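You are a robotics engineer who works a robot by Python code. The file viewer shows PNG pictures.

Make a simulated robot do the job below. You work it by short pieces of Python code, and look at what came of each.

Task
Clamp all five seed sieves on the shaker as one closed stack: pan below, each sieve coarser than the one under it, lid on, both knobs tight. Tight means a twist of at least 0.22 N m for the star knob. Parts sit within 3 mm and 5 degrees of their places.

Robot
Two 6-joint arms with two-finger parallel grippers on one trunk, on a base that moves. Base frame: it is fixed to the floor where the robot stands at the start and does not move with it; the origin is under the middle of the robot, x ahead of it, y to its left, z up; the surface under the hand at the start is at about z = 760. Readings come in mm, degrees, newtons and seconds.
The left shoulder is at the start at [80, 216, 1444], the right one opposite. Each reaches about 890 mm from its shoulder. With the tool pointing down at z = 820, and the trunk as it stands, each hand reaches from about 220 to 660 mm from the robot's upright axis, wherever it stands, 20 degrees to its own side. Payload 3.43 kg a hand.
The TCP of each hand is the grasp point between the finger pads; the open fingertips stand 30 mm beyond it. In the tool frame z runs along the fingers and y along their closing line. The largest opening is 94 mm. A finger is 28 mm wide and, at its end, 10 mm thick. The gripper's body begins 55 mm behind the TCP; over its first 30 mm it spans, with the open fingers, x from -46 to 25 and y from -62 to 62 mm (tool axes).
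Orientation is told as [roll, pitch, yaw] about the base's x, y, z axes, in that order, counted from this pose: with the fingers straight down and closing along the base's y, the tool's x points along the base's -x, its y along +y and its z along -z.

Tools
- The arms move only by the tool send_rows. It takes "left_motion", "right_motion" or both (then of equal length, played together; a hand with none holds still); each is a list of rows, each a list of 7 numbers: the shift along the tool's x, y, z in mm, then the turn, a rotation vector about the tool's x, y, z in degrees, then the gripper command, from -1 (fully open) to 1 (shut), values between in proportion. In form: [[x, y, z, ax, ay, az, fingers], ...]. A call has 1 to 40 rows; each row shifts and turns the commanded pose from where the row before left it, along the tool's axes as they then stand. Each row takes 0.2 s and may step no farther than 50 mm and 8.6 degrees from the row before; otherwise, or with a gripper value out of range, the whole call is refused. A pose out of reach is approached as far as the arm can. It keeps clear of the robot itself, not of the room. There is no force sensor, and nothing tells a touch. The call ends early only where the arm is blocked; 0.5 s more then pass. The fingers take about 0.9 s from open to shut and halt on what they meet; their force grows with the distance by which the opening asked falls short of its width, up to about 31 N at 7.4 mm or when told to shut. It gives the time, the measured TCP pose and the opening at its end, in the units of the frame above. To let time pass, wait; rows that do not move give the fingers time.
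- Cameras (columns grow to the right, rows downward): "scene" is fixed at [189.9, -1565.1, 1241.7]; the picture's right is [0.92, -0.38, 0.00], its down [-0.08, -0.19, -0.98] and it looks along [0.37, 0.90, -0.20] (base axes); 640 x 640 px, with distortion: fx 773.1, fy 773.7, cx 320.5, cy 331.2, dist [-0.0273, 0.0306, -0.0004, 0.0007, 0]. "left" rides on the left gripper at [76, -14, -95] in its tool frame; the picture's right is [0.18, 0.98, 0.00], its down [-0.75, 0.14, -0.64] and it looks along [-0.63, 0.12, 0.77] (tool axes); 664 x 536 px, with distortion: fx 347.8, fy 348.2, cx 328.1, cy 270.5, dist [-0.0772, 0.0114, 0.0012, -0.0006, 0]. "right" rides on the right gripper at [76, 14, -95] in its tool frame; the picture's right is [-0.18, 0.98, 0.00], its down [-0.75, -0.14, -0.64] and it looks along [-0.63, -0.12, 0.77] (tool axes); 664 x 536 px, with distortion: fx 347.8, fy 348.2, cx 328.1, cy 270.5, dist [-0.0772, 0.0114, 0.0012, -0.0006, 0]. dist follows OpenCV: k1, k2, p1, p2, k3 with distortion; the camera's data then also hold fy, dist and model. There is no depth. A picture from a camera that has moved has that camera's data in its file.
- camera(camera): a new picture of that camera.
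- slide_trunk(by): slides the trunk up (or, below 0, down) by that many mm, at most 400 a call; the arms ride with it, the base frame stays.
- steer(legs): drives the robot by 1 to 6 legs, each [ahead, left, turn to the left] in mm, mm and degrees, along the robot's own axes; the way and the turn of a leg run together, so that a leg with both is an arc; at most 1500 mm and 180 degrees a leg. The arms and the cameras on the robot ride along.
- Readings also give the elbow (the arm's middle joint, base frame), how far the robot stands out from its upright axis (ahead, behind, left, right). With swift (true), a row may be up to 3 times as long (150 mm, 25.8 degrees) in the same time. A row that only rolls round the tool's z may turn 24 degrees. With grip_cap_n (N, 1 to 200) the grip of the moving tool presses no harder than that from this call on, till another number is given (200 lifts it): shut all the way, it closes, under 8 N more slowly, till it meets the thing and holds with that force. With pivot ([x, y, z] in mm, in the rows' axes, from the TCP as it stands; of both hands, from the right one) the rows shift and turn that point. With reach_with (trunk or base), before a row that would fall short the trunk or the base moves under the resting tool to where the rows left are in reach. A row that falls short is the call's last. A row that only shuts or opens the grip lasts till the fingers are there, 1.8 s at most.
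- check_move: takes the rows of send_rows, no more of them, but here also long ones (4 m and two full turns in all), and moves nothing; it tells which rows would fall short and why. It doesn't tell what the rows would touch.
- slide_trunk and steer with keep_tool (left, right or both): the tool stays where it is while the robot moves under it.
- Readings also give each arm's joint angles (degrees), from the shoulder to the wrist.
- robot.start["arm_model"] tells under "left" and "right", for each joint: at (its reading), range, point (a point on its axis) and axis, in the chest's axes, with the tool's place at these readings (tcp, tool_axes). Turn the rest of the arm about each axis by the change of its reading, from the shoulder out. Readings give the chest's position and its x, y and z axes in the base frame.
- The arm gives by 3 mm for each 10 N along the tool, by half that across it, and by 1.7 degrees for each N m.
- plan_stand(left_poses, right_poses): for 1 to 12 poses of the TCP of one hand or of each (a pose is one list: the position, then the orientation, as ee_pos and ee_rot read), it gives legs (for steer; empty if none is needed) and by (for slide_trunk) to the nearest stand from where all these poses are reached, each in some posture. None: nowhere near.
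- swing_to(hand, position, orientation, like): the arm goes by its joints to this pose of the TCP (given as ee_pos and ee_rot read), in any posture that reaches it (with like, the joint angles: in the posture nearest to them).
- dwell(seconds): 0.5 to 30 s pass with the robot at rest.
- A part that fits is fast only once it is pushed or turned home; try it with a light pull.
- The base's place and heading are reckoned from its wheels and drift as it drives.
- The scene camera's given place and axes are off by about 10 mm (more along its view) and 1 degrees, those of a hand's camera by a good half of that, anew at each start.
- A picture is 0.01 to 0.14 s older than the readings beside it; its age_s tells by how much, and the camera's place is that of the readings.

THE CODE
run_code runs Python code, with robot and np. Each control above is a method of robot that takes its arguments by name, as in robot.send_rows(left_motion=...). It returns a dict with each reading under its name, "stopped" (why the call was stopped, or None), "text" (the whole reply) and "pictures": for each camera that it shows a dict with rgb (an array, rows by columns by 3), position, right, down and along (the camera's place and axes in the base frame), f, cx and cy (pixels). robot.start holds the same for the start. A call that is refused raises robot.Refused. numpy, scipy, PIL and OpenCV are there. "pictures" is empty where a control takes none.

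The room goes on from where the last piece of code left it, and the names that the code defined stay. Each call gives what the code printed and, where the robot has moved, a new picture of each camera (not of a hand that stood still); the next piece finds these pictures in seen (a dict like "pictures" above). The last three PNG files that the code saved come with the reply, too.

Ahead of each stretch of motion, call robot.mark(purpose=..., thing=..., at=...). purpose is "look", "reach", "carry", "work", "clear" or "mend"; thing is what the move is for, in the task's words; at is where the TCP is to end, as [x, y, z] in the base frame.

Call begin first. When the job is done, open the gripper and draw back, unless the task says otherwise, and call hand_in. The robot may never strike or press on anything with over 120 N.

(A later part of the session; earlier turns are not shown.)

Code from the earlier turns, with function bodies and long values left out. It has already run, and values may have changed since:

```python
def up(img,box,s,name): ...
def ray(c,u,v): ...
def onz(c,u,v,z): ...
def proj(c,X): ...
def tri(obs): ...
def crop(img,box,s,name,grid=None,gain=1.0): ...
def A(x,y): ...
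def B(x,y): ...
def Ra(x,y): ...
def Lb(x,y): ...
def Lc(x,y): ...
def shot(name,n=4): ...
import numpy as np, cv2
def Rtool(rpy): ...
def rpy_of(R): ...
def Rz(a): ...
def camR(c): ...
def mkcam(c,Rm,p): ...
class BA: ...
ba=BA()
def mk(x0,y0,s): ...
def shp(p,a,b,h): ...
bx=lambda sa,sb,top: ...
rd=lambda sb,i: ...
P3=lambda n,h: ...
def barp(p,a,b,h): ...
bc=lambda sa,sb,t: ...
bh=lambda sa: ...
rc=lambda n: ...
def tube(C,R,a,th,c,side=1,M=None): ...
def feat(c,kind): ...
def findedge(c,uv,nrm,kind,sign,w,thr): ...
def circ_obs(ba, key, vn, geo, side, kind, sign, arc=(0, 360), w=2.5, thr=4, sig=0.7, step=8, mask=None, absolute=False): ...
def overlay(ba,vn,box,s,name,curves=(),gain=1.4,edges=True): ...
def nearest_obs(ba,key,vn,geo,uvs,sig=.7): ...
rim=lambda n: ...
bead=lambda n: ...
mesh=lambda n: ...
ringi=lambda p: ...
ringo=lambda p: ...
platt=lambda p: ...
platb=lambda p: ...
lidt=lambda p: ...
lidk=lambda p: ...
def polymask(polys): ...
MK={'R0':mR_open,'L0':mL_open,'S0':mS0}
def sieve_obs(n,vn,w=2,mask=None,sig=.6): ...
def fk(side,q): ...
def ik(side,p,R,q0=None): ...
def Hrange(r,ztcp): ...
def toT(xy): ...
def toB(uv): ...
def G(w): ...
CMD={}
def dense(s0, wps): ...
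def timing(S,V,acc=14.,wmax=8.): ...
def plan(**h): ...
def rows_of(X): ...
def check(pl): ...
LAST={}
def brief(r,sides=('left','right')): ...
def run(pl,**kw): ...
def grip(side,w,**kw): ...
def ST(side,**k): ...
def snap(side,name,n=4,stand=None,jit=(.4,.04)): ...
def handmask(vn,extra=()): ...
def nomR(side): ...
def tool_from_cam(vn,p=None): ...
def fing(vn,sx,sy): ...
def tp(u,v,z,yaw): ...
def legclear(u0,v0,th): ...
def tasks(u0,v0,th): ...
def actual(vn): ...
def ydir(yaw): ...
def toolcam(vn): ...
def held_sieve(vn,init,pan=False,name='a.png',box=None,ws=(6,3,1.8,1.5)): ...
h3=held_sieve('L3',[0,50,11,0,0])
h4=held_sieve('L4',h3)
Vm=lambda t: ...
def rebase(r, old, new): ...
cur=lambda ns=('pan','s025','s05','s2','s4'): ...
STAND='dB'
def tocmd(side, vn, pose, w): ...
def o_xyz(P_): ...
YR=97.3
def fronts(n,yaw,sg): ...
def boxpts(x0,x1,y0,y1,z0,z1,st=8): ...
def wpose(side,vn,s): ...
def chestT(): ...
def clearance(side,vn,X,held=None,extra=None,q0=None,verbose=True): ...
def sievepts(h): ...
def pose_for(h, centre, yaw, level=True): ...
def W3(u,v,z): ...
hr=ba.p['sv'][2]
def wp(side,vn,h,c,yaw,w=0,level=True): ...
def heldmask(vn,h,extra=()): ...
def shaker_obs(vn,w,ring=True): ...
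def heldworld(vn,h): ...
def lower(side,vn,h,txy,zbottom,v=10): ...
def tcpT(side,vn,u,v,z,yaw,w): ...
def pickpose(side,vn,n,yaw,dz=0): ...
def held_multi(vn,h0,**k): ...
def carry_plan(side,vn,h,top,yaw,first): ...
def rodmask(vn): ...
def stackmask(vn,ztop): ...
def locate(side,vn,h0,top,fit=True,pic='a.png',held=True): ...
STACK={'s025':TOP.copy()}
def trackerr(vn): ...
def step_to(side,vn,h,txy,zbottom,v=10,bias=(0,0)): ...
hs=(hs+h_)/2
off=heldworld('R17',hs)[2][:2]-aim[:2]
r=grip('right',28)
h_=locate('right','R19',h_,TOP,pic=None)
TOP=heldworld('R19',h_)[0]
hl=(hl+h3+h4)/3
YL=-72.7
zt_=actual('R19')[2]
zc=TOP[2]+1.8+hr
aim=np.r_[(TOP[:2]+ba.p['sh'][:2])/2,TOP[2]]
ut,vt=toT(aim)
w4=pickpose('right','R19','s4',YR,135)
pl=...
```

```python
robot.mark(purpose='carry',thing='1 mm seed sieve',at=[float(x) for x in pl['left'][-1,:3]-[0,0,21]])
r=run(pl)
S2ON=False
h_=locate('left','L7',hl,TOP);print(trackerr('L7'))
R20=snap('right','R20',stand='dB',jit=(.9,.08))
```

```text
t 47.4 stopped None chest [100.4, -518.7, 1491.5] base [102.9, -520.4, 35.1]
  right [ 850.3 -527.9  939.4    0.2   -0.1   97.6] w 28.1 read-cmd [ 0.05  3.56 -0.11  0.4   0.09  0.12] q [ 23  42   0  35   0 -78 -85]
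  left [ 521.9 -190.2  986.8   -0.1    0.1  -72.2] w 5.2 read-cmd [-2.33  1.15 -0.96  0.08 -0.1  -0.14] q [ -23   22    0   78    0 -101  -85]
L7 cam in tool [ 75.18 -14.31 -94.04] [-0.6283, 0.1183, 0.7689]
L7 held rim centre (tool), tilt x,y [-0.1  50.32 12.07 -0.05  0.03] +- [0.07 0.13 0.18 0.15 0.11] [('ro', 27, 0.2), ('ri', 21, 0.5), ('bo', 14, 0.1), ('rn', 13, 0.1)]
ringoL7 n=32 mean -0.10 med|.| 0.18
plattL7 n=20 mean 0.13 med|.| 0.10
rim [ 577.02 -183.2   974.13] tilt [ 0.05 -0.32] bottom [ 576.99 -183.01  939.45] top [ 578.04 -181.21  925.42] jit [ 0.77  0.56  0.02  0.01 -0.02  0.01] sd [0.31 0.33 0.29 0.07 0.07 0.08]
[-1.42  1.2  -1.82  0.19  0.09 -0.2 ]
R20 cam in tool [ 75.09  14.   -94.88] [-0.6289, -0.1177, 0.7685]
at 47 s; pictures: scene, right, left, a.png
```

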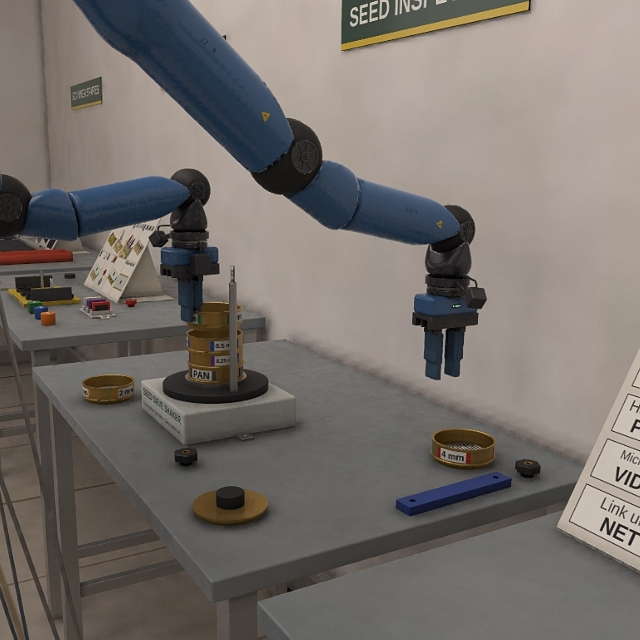

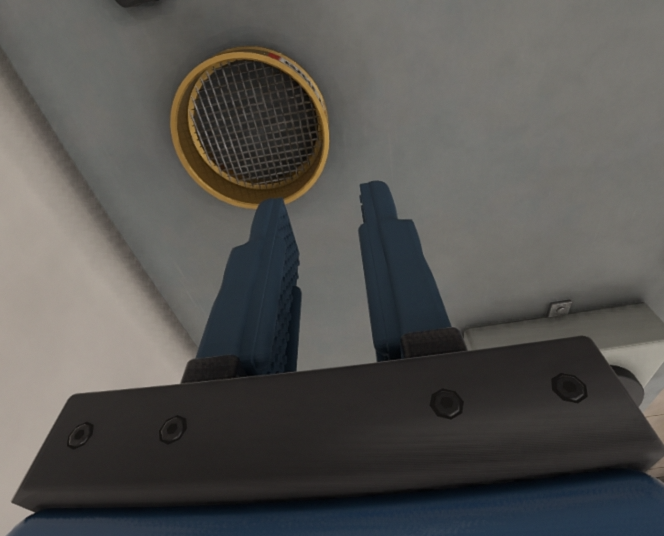

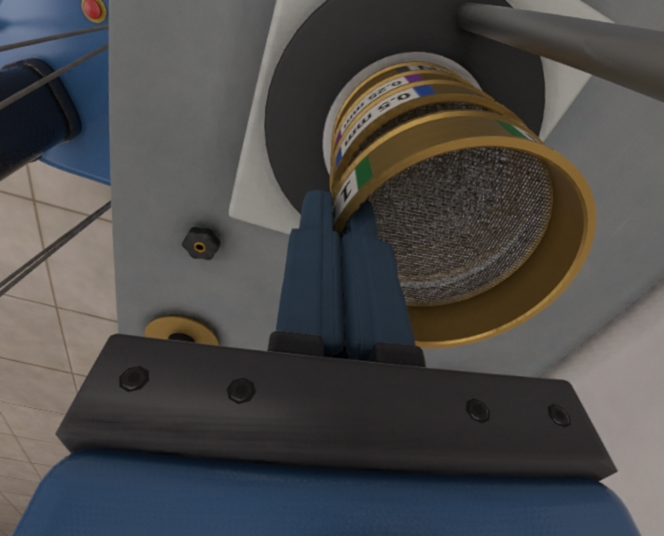

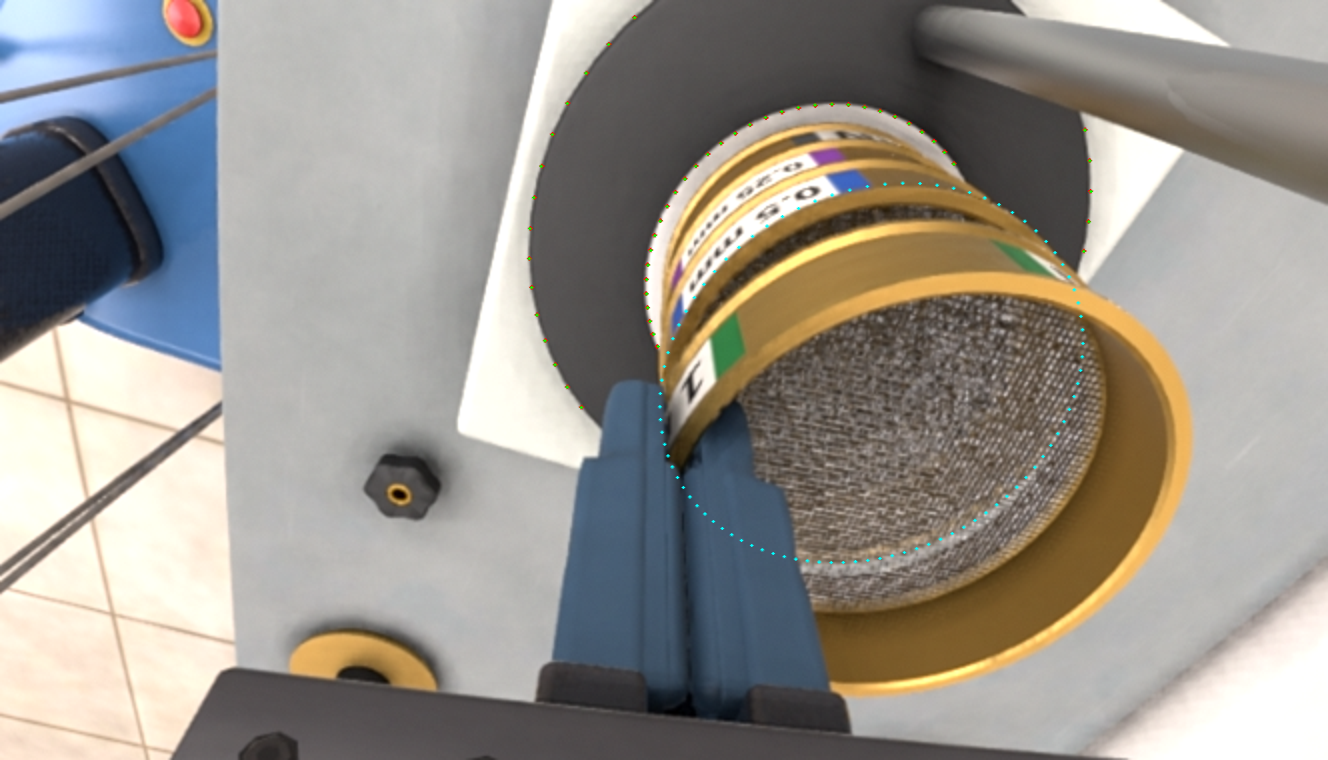

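```python
def nest(side,n0,h,bias):
    v1,v2,v3=[side[0].upper()+str(n0+i) for i in range(3)]
    r=run(step_to(side,v1,h,aim[:2],TOP[2]+1.8+2,bias=bias))
    h_=locate(side,v2,h,TOP,pic=None);print(trackerr(v2))
    b=heldworld(v2,h)[2];off=b[:2]-aim[:2];print('off',off,'off from top',b[:2]-TOP[:2])
    if np.linalg.norm(off)<1.3:
        r=run(step_to(side,v2,h,aim[:2]+off*.4,TOP[2]+28-hr-0.2,v=6))
        h_=locate(side,v3,h,TOP);print(trackerr(v3))
    return h_
h_=nest('left',7,hl,(0.7,0.1))
```

```text
delta [  0.89   1.22 -10.18]
t 48.2 stopped None chest [100.4, -518.7, 1491.5] base [103.0, -520.4, 35.1]
  left [ 524.6 -189.6  977.4   -0.1    0.1  -72.2] w 5.2 read-cmd [-0.52  0.52 -0.19  0.08 -0.1  -0.14] q [-23  23   0  76   0 -99 -85]
L8 cam in tool [ 75.62 -14.38 -94.84] [-0.6288, 0.1189, 0.7684]
L8 held rim centre (tool), tilt x,y [-0.16 50.42 12.17 -0.08 -0.  ] +- [0.07 0.13 0.18 0.15 0.11] [('ro', 27, 0.3), ('ri', 21, 0.5), ('bo', 13, 0.1), ('rn', 13, 0.19)]
ringoL8 n=32 mean -0.09 med|.| 0.15
plattL8 n=20 mean 0.08 med|.| 0.11
rim [ 579.09 -181.92  964.56] tilt [ 0.01 -0.27] bottom [ 579.08 -181.75  929.87] top [ 578.04 -181.21  925.42] jit [ 0.2   0.88 -0.87  0.03  0.    0.01] sd [0.3  0.32 0.28 0.07 0.07 0.08]
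[-0.34  1.28 -1.11  0.18  0.06 -0.16]
off [ 0.37 -0.01] off from top [ 0.97 -0.49]
delta [ -0.22   0.01 -11.39]
t 49.2 stopped None chest [100.4, -518.8, 1491.6] base [103.0, -520.4, 35.1]
  left [ 524.3 -189.2  965.2    0.     0.1  -72.3] w 5.2 read-cmd [-0.6   0.92 -1.    0.18 -0.1  -0.24] q [-22  23   0  74   0 -97 -85]
L9 cam in tool [ 76.85 -15.31 -94.57] [-0.6296, 0.1192, 0.7677]
L9 held rim centre (tool), tilt x,y [-0.18 50.43 12.18 -0.1  -0.02] +- [0.07 0.14 0.18 0.15 0.11] [('ro', 27, 0.3), ('ri', 21, 0.5), ('bo', 14, 0.39), ('rn', 13, 0.21)]
ringoL9 n=33 mean -0.10 med|.| 0.17
plattL9 n=19 mean 0.12 med|.| 0.14
rim [ 578.95 -181.51  953.11] tilt [-0.13 -0.18] bottom [ 579.03 -181.41  918.42] top [ 578.04 -181.21  925.42] jit [ 1.42  0.13 -0.05  0.01 -0.05  0.01] sd [0.29 0.31 0.26 0.07 0.07 0.08]
[-0.3   1.71 -1.24  0.26 -0.05 -0.15]
at 49 s; pictures: scene, left, a.png
```

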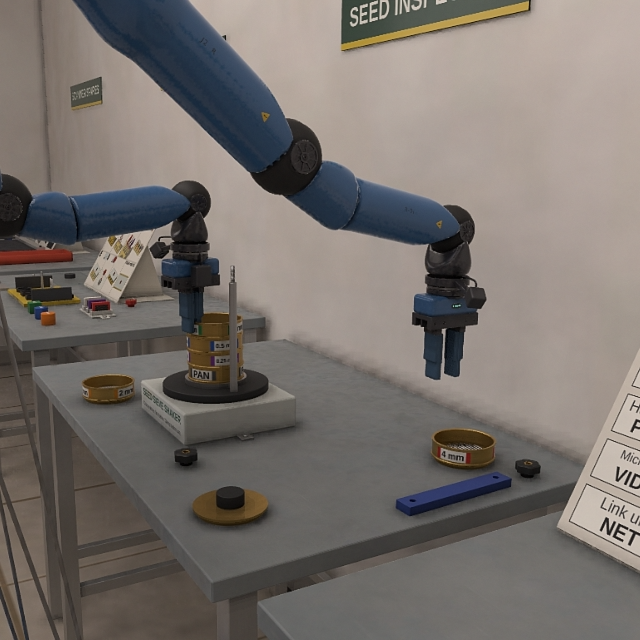

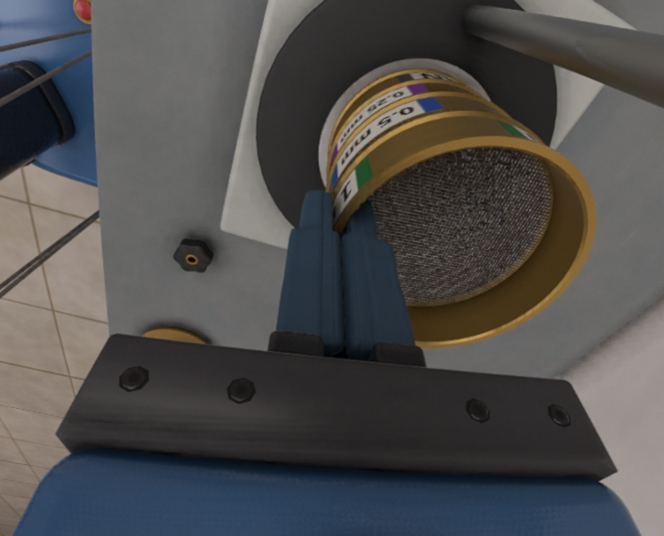

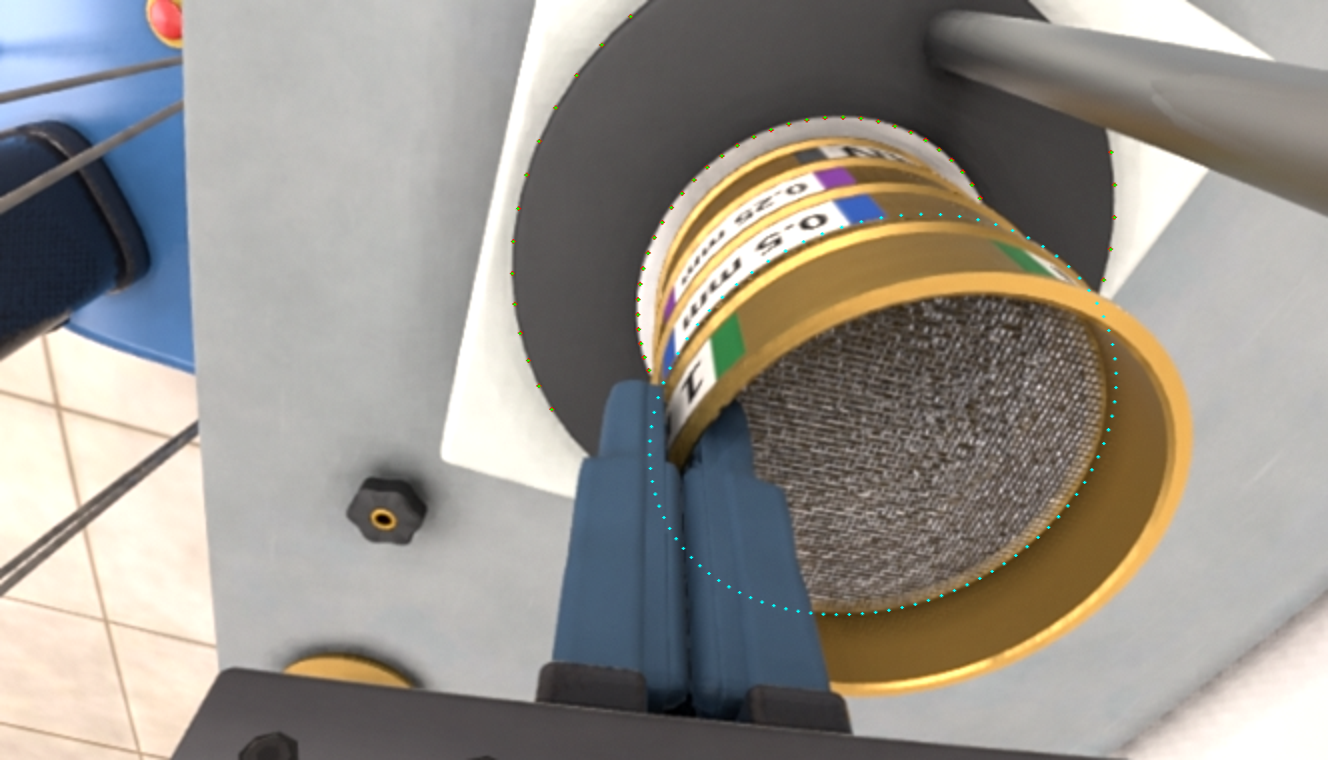

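```python
robot.mark(purpose='clear',thing='1 mm seed sieve',at=[float(x) for x in ST('left',dz=40)[:3]])
r=grip('left',28)
h_=locate('left','L10',h_,TOP,pic=None)
TOP=heldworld('L10',h_)[0];STACK['s1']=TOP.copy();zt_=actual('L10')[2]
tg=pickpose('left','L10','s2',YL,0.5)
pl=plan(left=[(ST('left',dz=45),18,25),(tcpT('left','L10',425,-235,zt_+40,YL,28),50,42),(pickpose('left','L10','s2',YL,75),45,45),(tg,0,18)])
check(pl);cl=clearance('left','L10',pl['left']);print(pl['left'].round(0)[:,:3].tolist())
if abs(TOP[2]-953.4)<1.2 and min(cl.values())>20:
    robot.mark(purpose='reach',thing='2 mm seed sieve',at=[float(x) for x in tg[:3]])
    r=run(pl)
    L11=snap('left','L11',stand='dB',jit=(.9,.08))
    h=held_sieve('L11',[0,50.5,12,0,0],ws=(10,6,3,1.8,1.5))
```

```text
t 49.9 stopped None chest [100.3, -518.8, 1491.5] base [103.0, -520.4, 35.1]
  left [ 522.6 -189.2  966.     0.     0.1  -72.3] w 28.1 read-cmd [-2.3   0.92 -0.2   0.18 -0.1  -0.24] q [-22  22   0  74   0 -97 -85]
L10 cam in tool [ 76.6  -14.86 -92.87] [-0.6301, 0.1181, 0.7675]
L10 held rim centre (tool), tilt x,y [-0.33 50.33 11.45 -0.15 -0.03] +- [0.06 0.06 0.1  0.11 0.11] [('ro', 30, 0.21), ('ri', 17, 0.49), ('bo', 16, 0.65), ('rn', 21, 0.19)]
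ringoL10 n=32 mean -0.08 med|.| 0.13
plattL10 n=20 mean 0.10 med|.| 0.13
rim [ 578.11 -181.16  953.39] tilt [-0.17 -0.17] bottom [ 578.22 -181.06  918.7 ] top [ 578.04 -181.21  925.42] jit [ 1.88  0.84  0.4   0.03 -0.07  0.02] sd [0.29 0.31 0.26 0.07 0.07 0.08]
rows {'left': 14} every row is in reach
rod clearance {'body': 30, 'cam': 51, 'fing': 62, 'fore': 82} q min [ -23.   10.    0.   50.   -0. -108. -117.    0.] max [ 10.  23.   0.  95.  -0. -69. -84.   0.]
[[525.0, -190.0, 966.0], [525.0, -190.0, 973.0], [525.0, -190.0, 993.0], [506.0, -186.0, 1010.0], [467.0, -175.0, 1005.0], [436.0, -151.0, 990.0], [417.0, -118.0, 968.0], [400.0, -84.0, 946.0], [383.0, -51.0, 923.0], [366.0, -18.0, 900.0], [356.0, 3.0, 874.0], [352.0, 9.0, 850.0], [352.0, 10.0, 831.0], [352.0, 10.0, 814.0], [352.0, 10.0, 808.0]]
t 53.2 stopped None chest [100.2, -518.8, 1491.5] base [103.0, -520.4, 35.1]
  left [352.8  11.5 805.9  -0.1  -0.2 -72.2] w 28.1 read-cmd [ 0.98  1.55 -1.61  0.15 -0.26 -0.15] q [  10   19    0   49    0  -69 -117]
L11 cam in tool [ 74.95 -13.18 -94.84] [-0.6312, 0.1187, 0.7665]
L11 held rim centre (tool), tilt x,y [ 2.34 47.52 12.02 -0.22  0.41] +- [0.05 0.06 0.09 0.1  0.11] [('ro', 30, 0.23), ('ri', 17, 0.48), ('bo', 20, 0.09), ('rn', 20, 0.39)]
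at 53 s; pictures: scene, left, a.png
```

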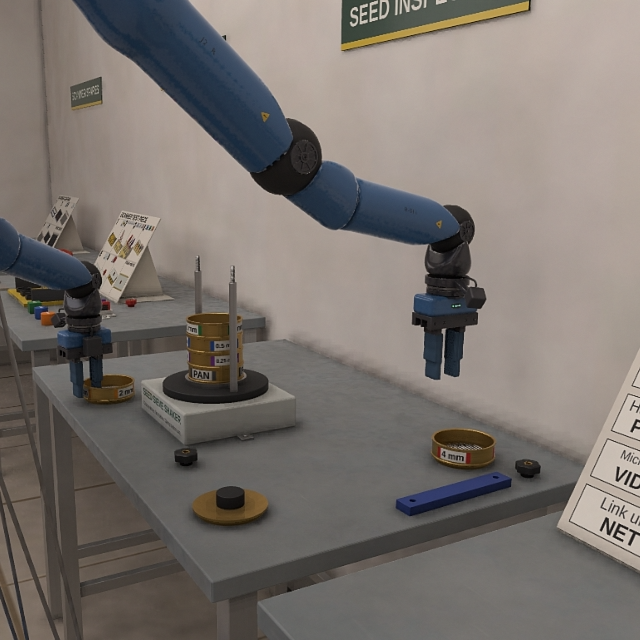

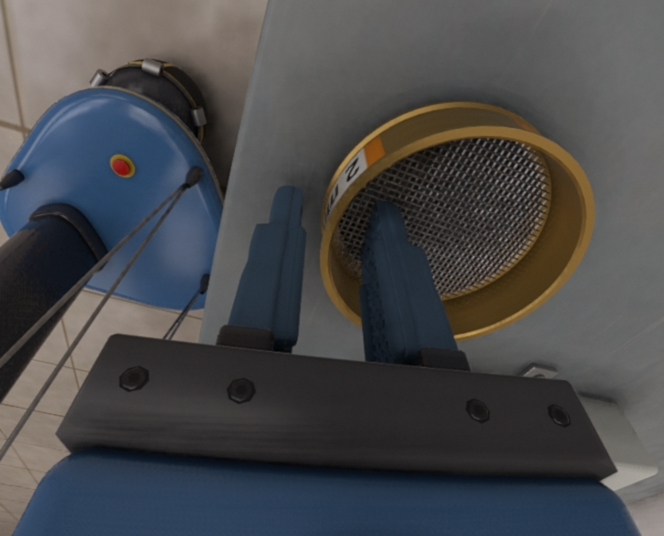

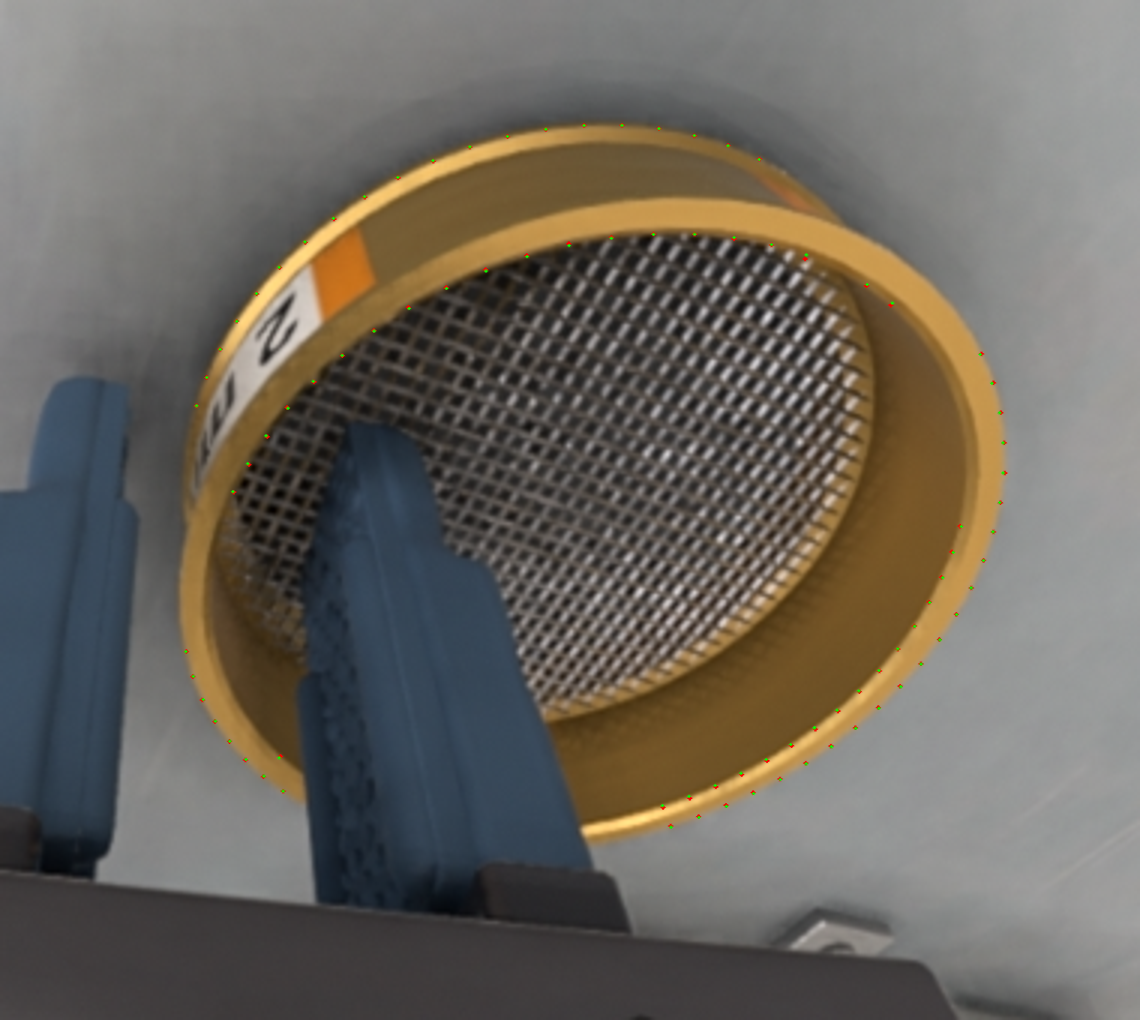

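```python
MK['L11']=handmask('L11')
for w in (6,3,1.8):
    sieve_obs('s2','L11',w);ba.solve(free=['j_L11'])
print(ba.p['j_L11'],trackerr('L11'))
r=grip('left',0)
L12=snap('left','L12',stand='dB',jit=(.9,.08))
hs=held_multi('L12',[0,50.3,12,0,0])
zc=TOP[2]+1.8+hr;aim=np.r_[(TOP[:2]+ba.p['sh'][:2])/2,TOP[2]];ut,vt=toT(aim)
pl=plan(left=[(ST('left',dz=70),35,32),(wp('left','L8',hs,W3(425,vt+25,zc+22),YL),70,45),(wp('left','L8',hs,W3(490,vt+1,zc+17),YL),25,32),(wp('left','L8',hs,np.r_[aim[:2],zc+12],YL),0,22)])
check(pl);cl=clearance('left','L8',pl['left'],sievepts(hs));print(pl['left'].round(0)[:,:3].tolist())
if min(cl.values())>=18 and 4.5<r['left_width']<5.8:
    robot.mark(purpose='carry',thing='2 mm seed sieve',at=[float(x) for x in pl['left'][-1,:3]-[0,0,21]])
    r=run(pl)
    h_=locate('left','L13',hs,TOP)
```

```text
[ 0.21  0.1  -0.44 -0.    0.05  0.  ] [ 2.5   0.92 -1.88  0.12 -0.29 -0.11]
t 53.9 stopped None chest [100.3, -518.9, 1491.5] base [103.0, -520.4, 35.1]
  left [352.9  11.4 805.5  -0.1  -0.2 -72.3] w 4.6 read-cmd [ 1.08  1.45 -2.01  0.15 -0.26 -0.25] q [  10   19    0   49    0  -69 -117]
L12 cam in tool [ 74.9  -13.21 -94.84] [-0.6313, 0.1195, 0.7663]
L12 held rim centre (tool), tilt x,y [-1.08 49.85 11.98 -0.27  0.3 ] +- [0.06 0.12 0.17 0.14 0.1 ] [('ro', 27, 0.31), ('ri', 21, 0.6), ('bo', 18, 0.11), ('rn', 15, 0.34)]
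rows {'left': 15} every row is in reach
rod clearance {'body': 32, 'cam': 59, 'held': 22, 'fing': 64, 'fore': 124} q min [ -22.    5.    0.   50.   -0. -113. -117.    0.] max [ 10.  24.   0. 106.   0. -69. -85.   0.]
[[352.0, 10.0, 808.0], [352.0, 10.0, 814.0], [352.0, 10.0, 832.0], [352.0, 8.0, 862.0], [357.0, -11.0, 893.0], [364.0, -43.0, 918.0], [372.0, -76.0, 944.0], [380.0, -108.0, 969.0], [388.0, -141.0, 994.0], [402.0, -170.0, 1014.0], [428.0, -188.0, 1023.0], [456.0, -193.0, 1021.0], [481.0, -194.0, 1019.0], [501.0, -191.0, 1017.0], [519.0, -189.0, 1015.0], [525.0, -189.0, 1015.0]]
t 57.4 stopped None chest [100.2, -518.8, 1491.5] base [103.0, -520.4, 35.1]
  left [ 523.2 -188.8 1013.2   -0.4   -0.4  -72.3] w 4.5 read-cmd [-1.78 -0.13 -1.72  0.05 -0.04 -0.22] q [ -22   23    0   82    0 -105  -85]
L13 cam in tool [ 75.4  -13.65 -93.84] [-0.6303, 0.1186, 0.7672]
L13 held rim centre (tool), tilt x,y [-1.07 50.09 12.22  0.05  0.04] +- [0.07 0.13 0.18 0.15 0.11] [('ro', 27, 0.29), ('ri', 21, 0.5), ('bo', 15, 0.12), ('rn', 13, 0.17)]
ringoL13 n=32 mean -0.09 med|.| 0.13
plattL13 n=20 mean 0.12 med|.| 0.13
rim [ 578.46 -182.92 1000.17] tilt [0.31 0.44] bottom [ 578.27 -183.19  965.48] top [ 578.11 -181.16  953.39] jit [ 0.24  0.45  0.14  0.01 -0.01  0.01] sd [0.34 0.36 0.33 0.07 0.07 0.08]
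at 57 s; pictures: scene, left, a.png
```

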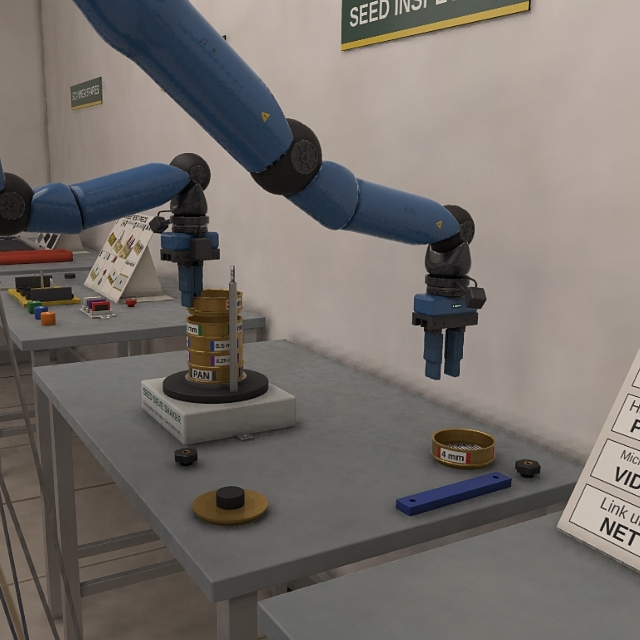

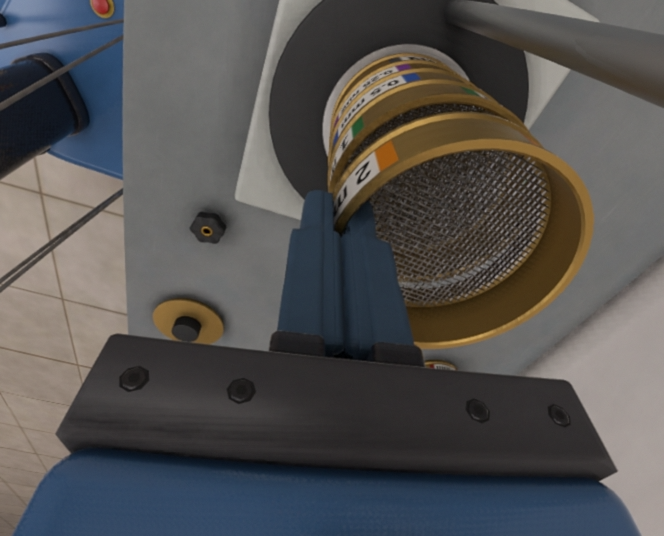

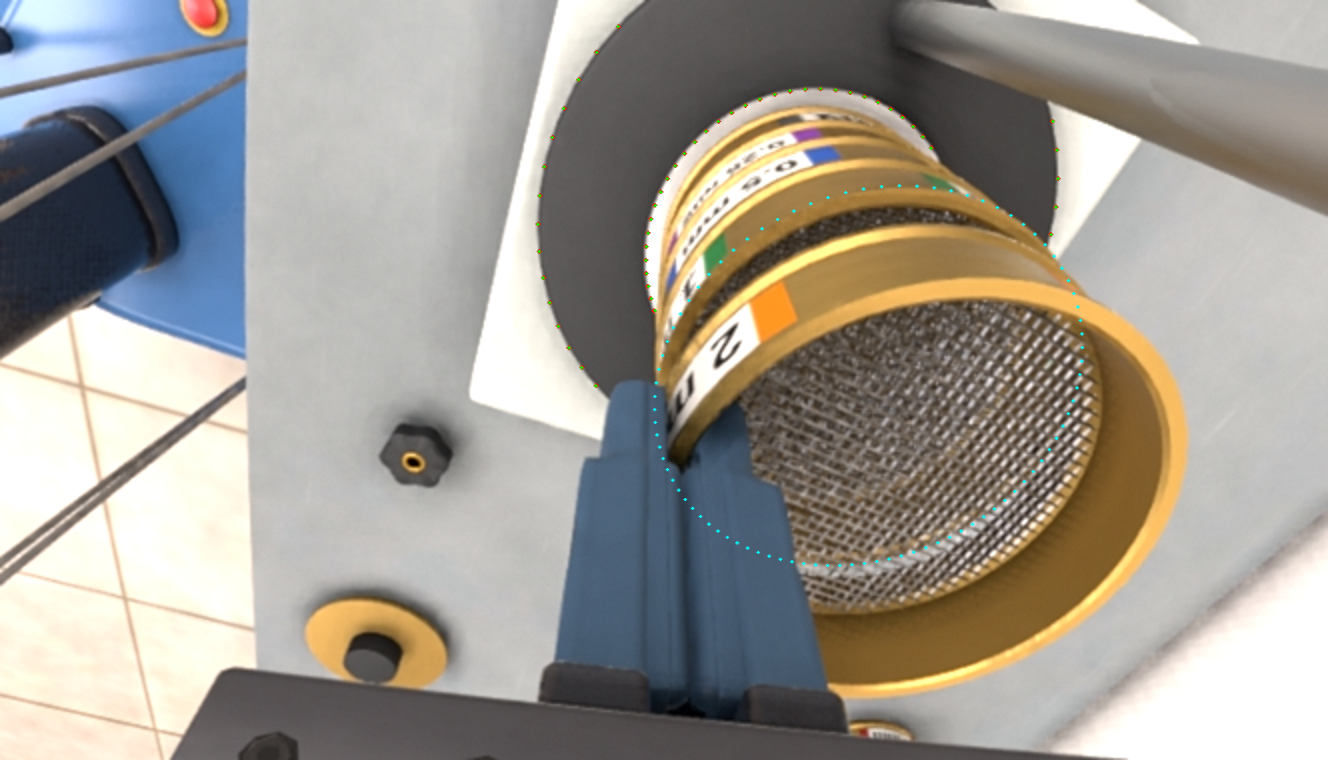

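```python
hs=(hs+h_)/2
h_=nest('left',13,hs,(1.0,0.1))
```

```text
delta [-0.56  1.36 -8.41]
t 58.3 stopped None chest [100.5, -518.7, 1491.5] base [103.0, -520.4, 35.1]
  left [ 523.3 -187.8 1002.8   -0.4   -0.4  -72.3] w 4.5 read-cmd [-1.11 -0.49 -3.71  0.05 -0.04 -0.22] q [ -22   23    0   80    0 -104  -85]
L14 cam in tool [ 75.81 -12.68 -95.35] [-0.6307, 0.1177, 0.7671]
L14 held rim centre (tool), tilt x,y [-1.18 50.29 12.51 -0.07 -0.04] +- [0.07 0.14 0.18 0.16 0.11] [('ro', 27, 0.29), ('ri', 21, 0.5), ('bo', 14, 0.25), ('rn', 12, 0.21)]
ringoL14 n=31 mean -0.04 med|.| 0.11
plattL14 n=21 mean 0.09 med|.| 0.15
rim [ 578.55 -180.62  990.91] tilt [0.24 0.5 ] bottom [ 578.4  -180.92  956.22] top [ 578.11 -181.16  953.39] jit [-0.67  1.12  0.17  0.04  0.01  0.01] sd [0.33 0.35 0.32 0.07 0.07 0.08]
[-0.34  0.97 -2.96 -0.01 -0.   -0.18]
off [-0.64  0.87] off from top [-0.07  0.37]
delta [  0.39  -0.52 -10.13]
t 59.4 stopped None chest [100.5, -518.8, 1491.5] base [103.0, -520.4, 35.1]
  left [ 522.5 -187.4  995.2   -0.4   -0.4  -72.3] w 4.5 read-cmd [-2.3   0.43 -1.18  0.05 -0.04 -0.22] q [ -22   23    0   79    0 -102  -85]
L15 cam in tool [ 76.08 -14.17 -94.74] [-0.6309, 0.1149, 0.7673]
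L15 held rim centre (tool), tilt x,y [-1.14 50.21 12.43 -0.05  0.04] +- [0.07 0.14 0.18 0.15 0.11] [('ro', 27, 0.3), ('ri', 21, 0.5), ('bo', 16, 0.4), ('rn', 13, 0.2)]
ringoL15 n=33 mean -0.12 med|.| 0.17
plattL15 n=22 mean 0.09 med|.| 0.18
rim [ 578.29 -180.73  982.63] tilt [0.32 0.46] bottom [ 578.09 -181.01  947.94] top [ 578.11 -181.16  953.39] jit [ 1.6   0.98  0.03  0.05 -0.07  0.02] sd [0.32 0.34 0.3  0.07 0.07 0.08]
[-0.91  1.44 -1.16 -0.05 -0.02 -0.27]
at 59 s; pictures: scene, left, a.png
```

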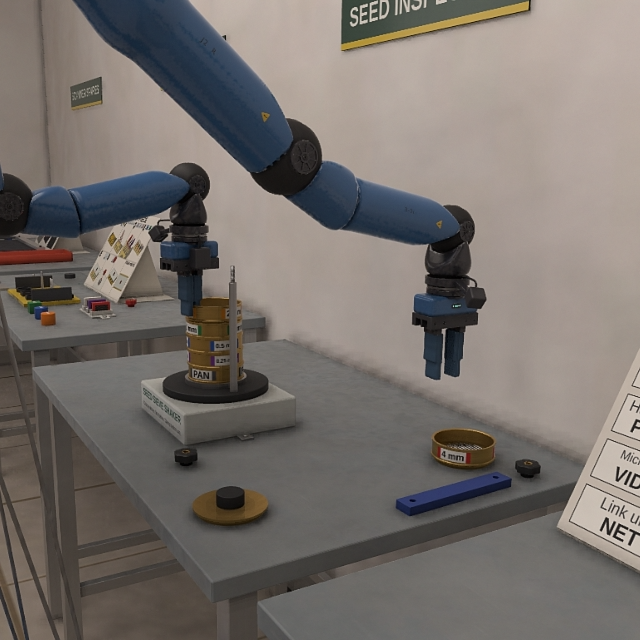

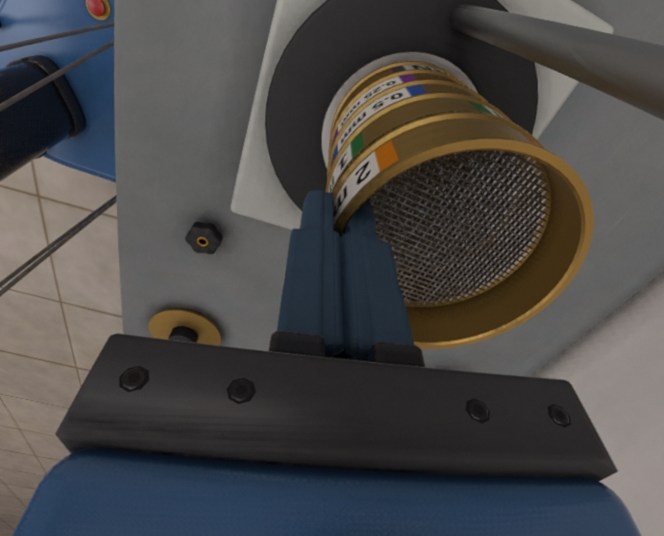

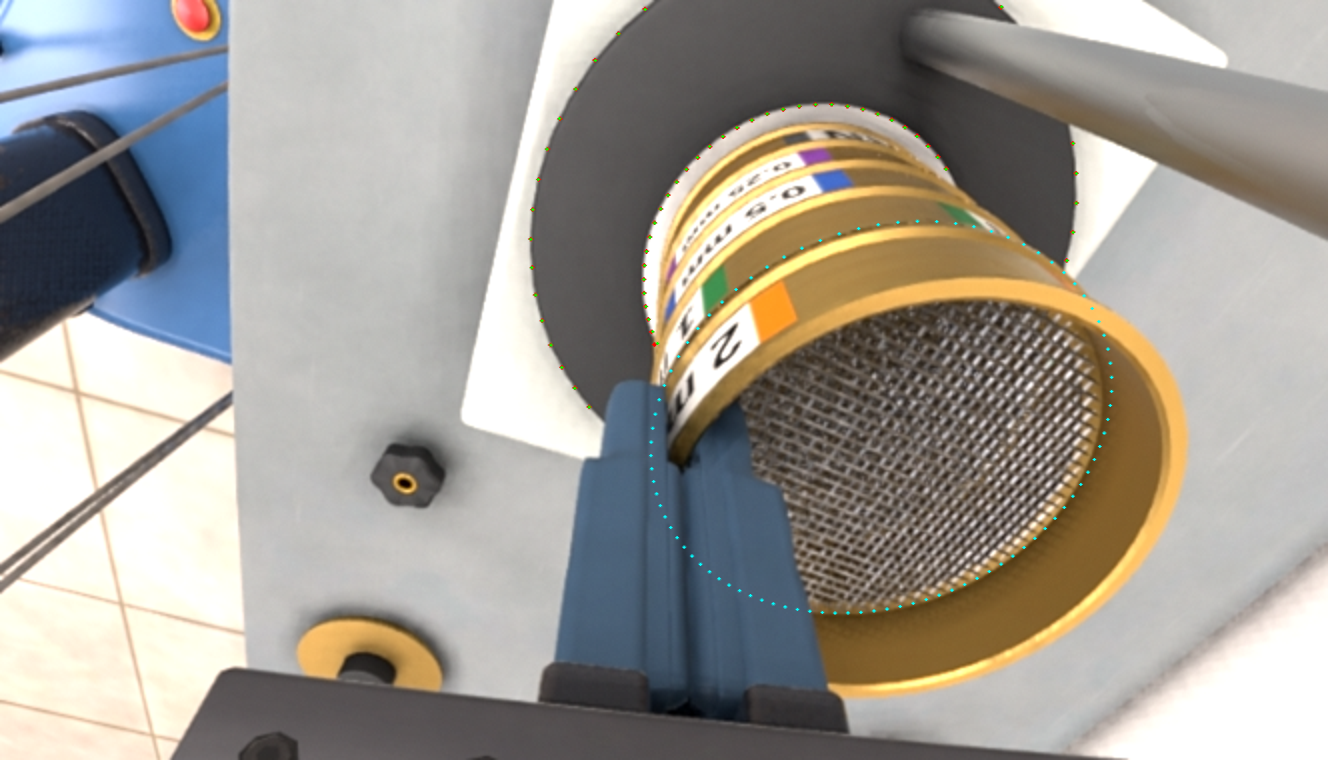

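```python
wl=tcpT('left','L15',265,-90,1030,-60,50)
robot.mark(purpose='clear',thing='2 mm seed sieve',at=[float(x) for x in wl[:3]])
r=grip('left',28)
h_=locate('left','L16',h_,TOP,pic=None)
TOP=heldworld('L16',h_)[0];STACK['s2']=TOP.copy();zt_=actual('L16')[2]
pl=plan(left=[(ST('left',dz=40),16,25),(tcpT('left','L16',420,-228,zt_+38,YL,34),50,42),(wl,0,45)])
check(pl);cl=clearance('left','L16',pl['left']);print(pl['left'].round(0)[:,:3].tolist())
if abs(TOP[2]-981.4)<1.0 and min(cl.values())>20: r=run(pl)
MK['R20']=handmask('R20')
for w in (5,3,1.8):
    sieve_obs('s4','R20',w);ba.solve(free=['j_R20','s4'])
print(ba.p['s4'],trackerr('R20'))
S=snap('scene','S20');crop(S['rgb'],(155,245,275,410),7,'b.png',gain=1.8)
```

```text
t 60.1 stopped None chest [100.3, -518.9, 1491.5] base [103.0, -520.4, 35.1]
  left [ 524.  -187.   997.2   -0.4   -0.4  -72.3] w 28.3 read-cmd [-0.8   0.83  0.82  0.05 -0.04 -0.22] q [ -22   23    0   79    0 -102  -85]
L16 cam in tool [ 75.32 -15.04 -93.33] [-0.6303, 0.1181, 0.7673]
L16 held rim centre (tool), tilt x,y [-1.05 49.48 14.21 -0.65  0.49] +- [0.06 0.06 0.11 0.11 0.11] [('ro', 29, 0.31), ('ri', 16, 0.29), ('bo', 17, 0.97), ('rn', 20, 0.26)]
ringoL16 n=32 mean -0.07 med|.| 0.18
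plattL16 n=19 mean 0.10 med|.| 0.15
rim [ 577.64 -181.02  981.32] tilt [-0.21 -0.21] bottom [ 577.77 -180.89  946.63] top [ 578.11 -181.16  953.39] jit [ 0.53  1.18 -0.17  0.04 -0.02  0.02] sd [0.32 0.34 0.31 0.07 0.07 0.08]
rows {'left': 11} left hand would fall short: row 7 (row 7: joint 5 at its end (1 is at the shoulder); short by 22.0 mm and 1.0 degrees; no clear posture reaches the last pose from here; it does with the base 100.0 mm ahead and 0.0 to the left; it does with the tool turned by [13.0, 8.0, 0.0] degrees about the base axes; with reach_with the robot looks for a place from which the rows are in reach)
rod clearance {'body': 32, 'cam': 52, 'fing': 64, 'fore': 108} q min [ -22.   -1.    0.   78.   -0. -115. -107.    0.] max [  12.   24.    0.  117.    0. -102.  -85.    6.]
[[525.0, -188.0, 996.0], [525.0, -188.0, 1003.0], [525.0, -188.0, 1022.0], [502.0, -182.0, 1036.0], [463.0, -171.0, 1035.0], [425.0, -154.0, 1034.0], [388.0, -132.0, 1033.0], [352.0, -108.0, 1033.0], [317.0, -84.0, 1032.0], [290.0, -66.0, 1031.0], [273.0, -55.0, 1031.0], [268.0, -51.0, 1031.0]]
t 62.0 stopped None chest [100.6, -518.9, 1491.5] base [103.0, -520.4, 35.1]
  left [ 367.3 -121.4 1031.3    0.4   -0.2  -67.2] w 42.5 read-cmd [ 99.38 -70.29   0.4    0.35  -0.22  -7.92] q [  -6    4    0  111    0 -115  -96]
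[ 904.84 -533.04] [ 0.04  4.24 -0.22  0.37  0.22  0.17]
at 62 s; pictures: scene, left, b.png
```

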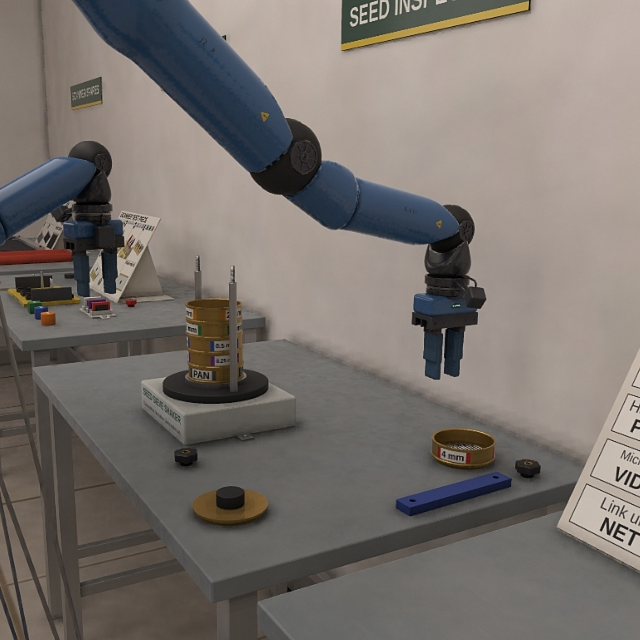

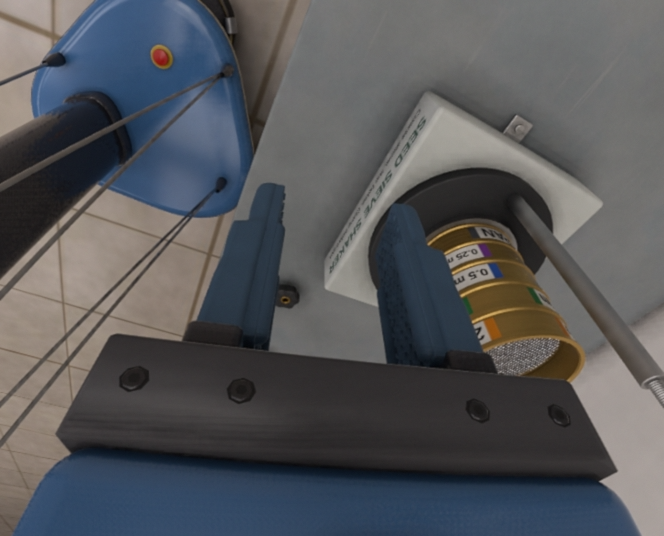

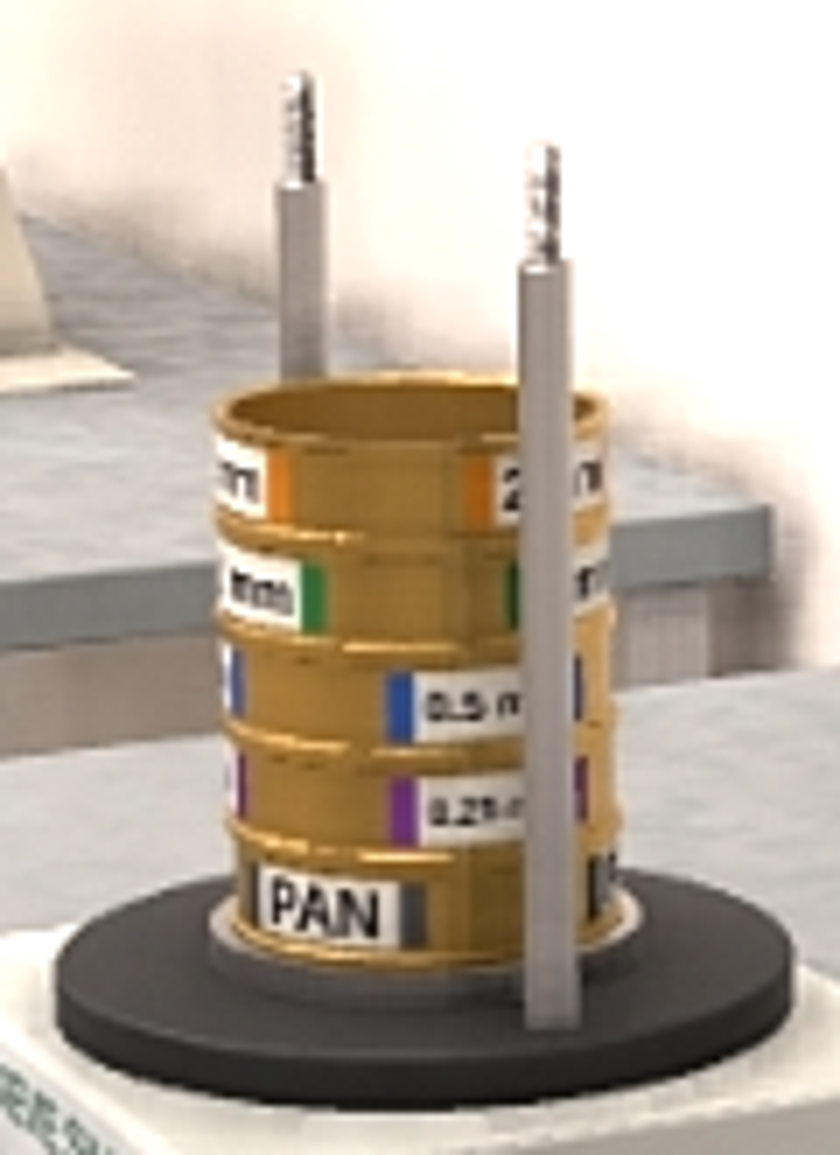

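```python
_run=run
def run(pl,**kw):
    t=robot.check_move(**{k+'_motion':rows_of(X) for k,X in pl.items()})['text']
    assert t.startswith('every row is in reach'),t
    return _run(pl,**kw)
CMD['left']=np.r_[np.array(LAST['left_ee_pos'])-[-1,.8,-1],0.2,-0.1,-67.0,42.5]
L17=snap('left','L17',stand='dB',jit=(.9,.08))
a=actual('R20');g=ba.p['s4']+50.5*ydir(a[5]);print('offset to grasp',g-a[:2],a)
by=float(ba.p['zt'][0]+46.5-a[2])
robot.mark(purpose='reach',thing='4 mm seed sieve',at=o_xyz(np.r_[g,ba.p['zt'][0]+46.5]))
r=robot.slide_trunk(by=by)
for k in CMD: CMD[k][2]+=by
brief(r);print(r['trunk travel left (down, up)'])
R21=snap('right','R21',stand='dB',jit=(.9,.08))
h=held_sieve('R21',[0,-50.5,12,0,0],ws=(10,6,3,1.8,1.5))
```

```text
L17 cam in tool [ 77.39 -13.64 -94.57] [-0.6312, 0.1166, 0.7668]
offset to grasp [ 1.   -1.56] [ 853.73 -537.8   939.55    0.18    0.03   97.19]
t 64.2 stopped None chest [101.1, -519.3, 1358.4] base [103.0, -520.4, 35.1]
  left [ 365.7 -120.8  898.     0.4   -0.1  -67.2] w 42.5 read-cmd [-2.6   1.4  -0.35  0.2   0.   -0.2 ] q [  -6    4    0  111    0 -115  -96]
  right [ 850.1 -528.   806.     0.1   -0.1   97.6] w 28.1 read-cmd [-0.15  3.46  0.43  0.3   0.09  0.12] q [ 23  42   0  35   0 -78 -85]
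[-689.0, 151.0]
R21 cam in tool [ 76.35  12.7  -95.61] [-0.6305, -0.1176, 0.7672]
R21 held rim centre (tool), tilt x,y [  1.04 -50.72  12.24   0.44   0.46] +- [0.05 0.06 0.09 0.11 0.11] [('ro', 29, 0.3), ('ri', 18, 0.55), ('bo', 20, 0.2), ('rn', 19, 0.29)]
at 64 s; pictures: scene, right, left, a.png
```

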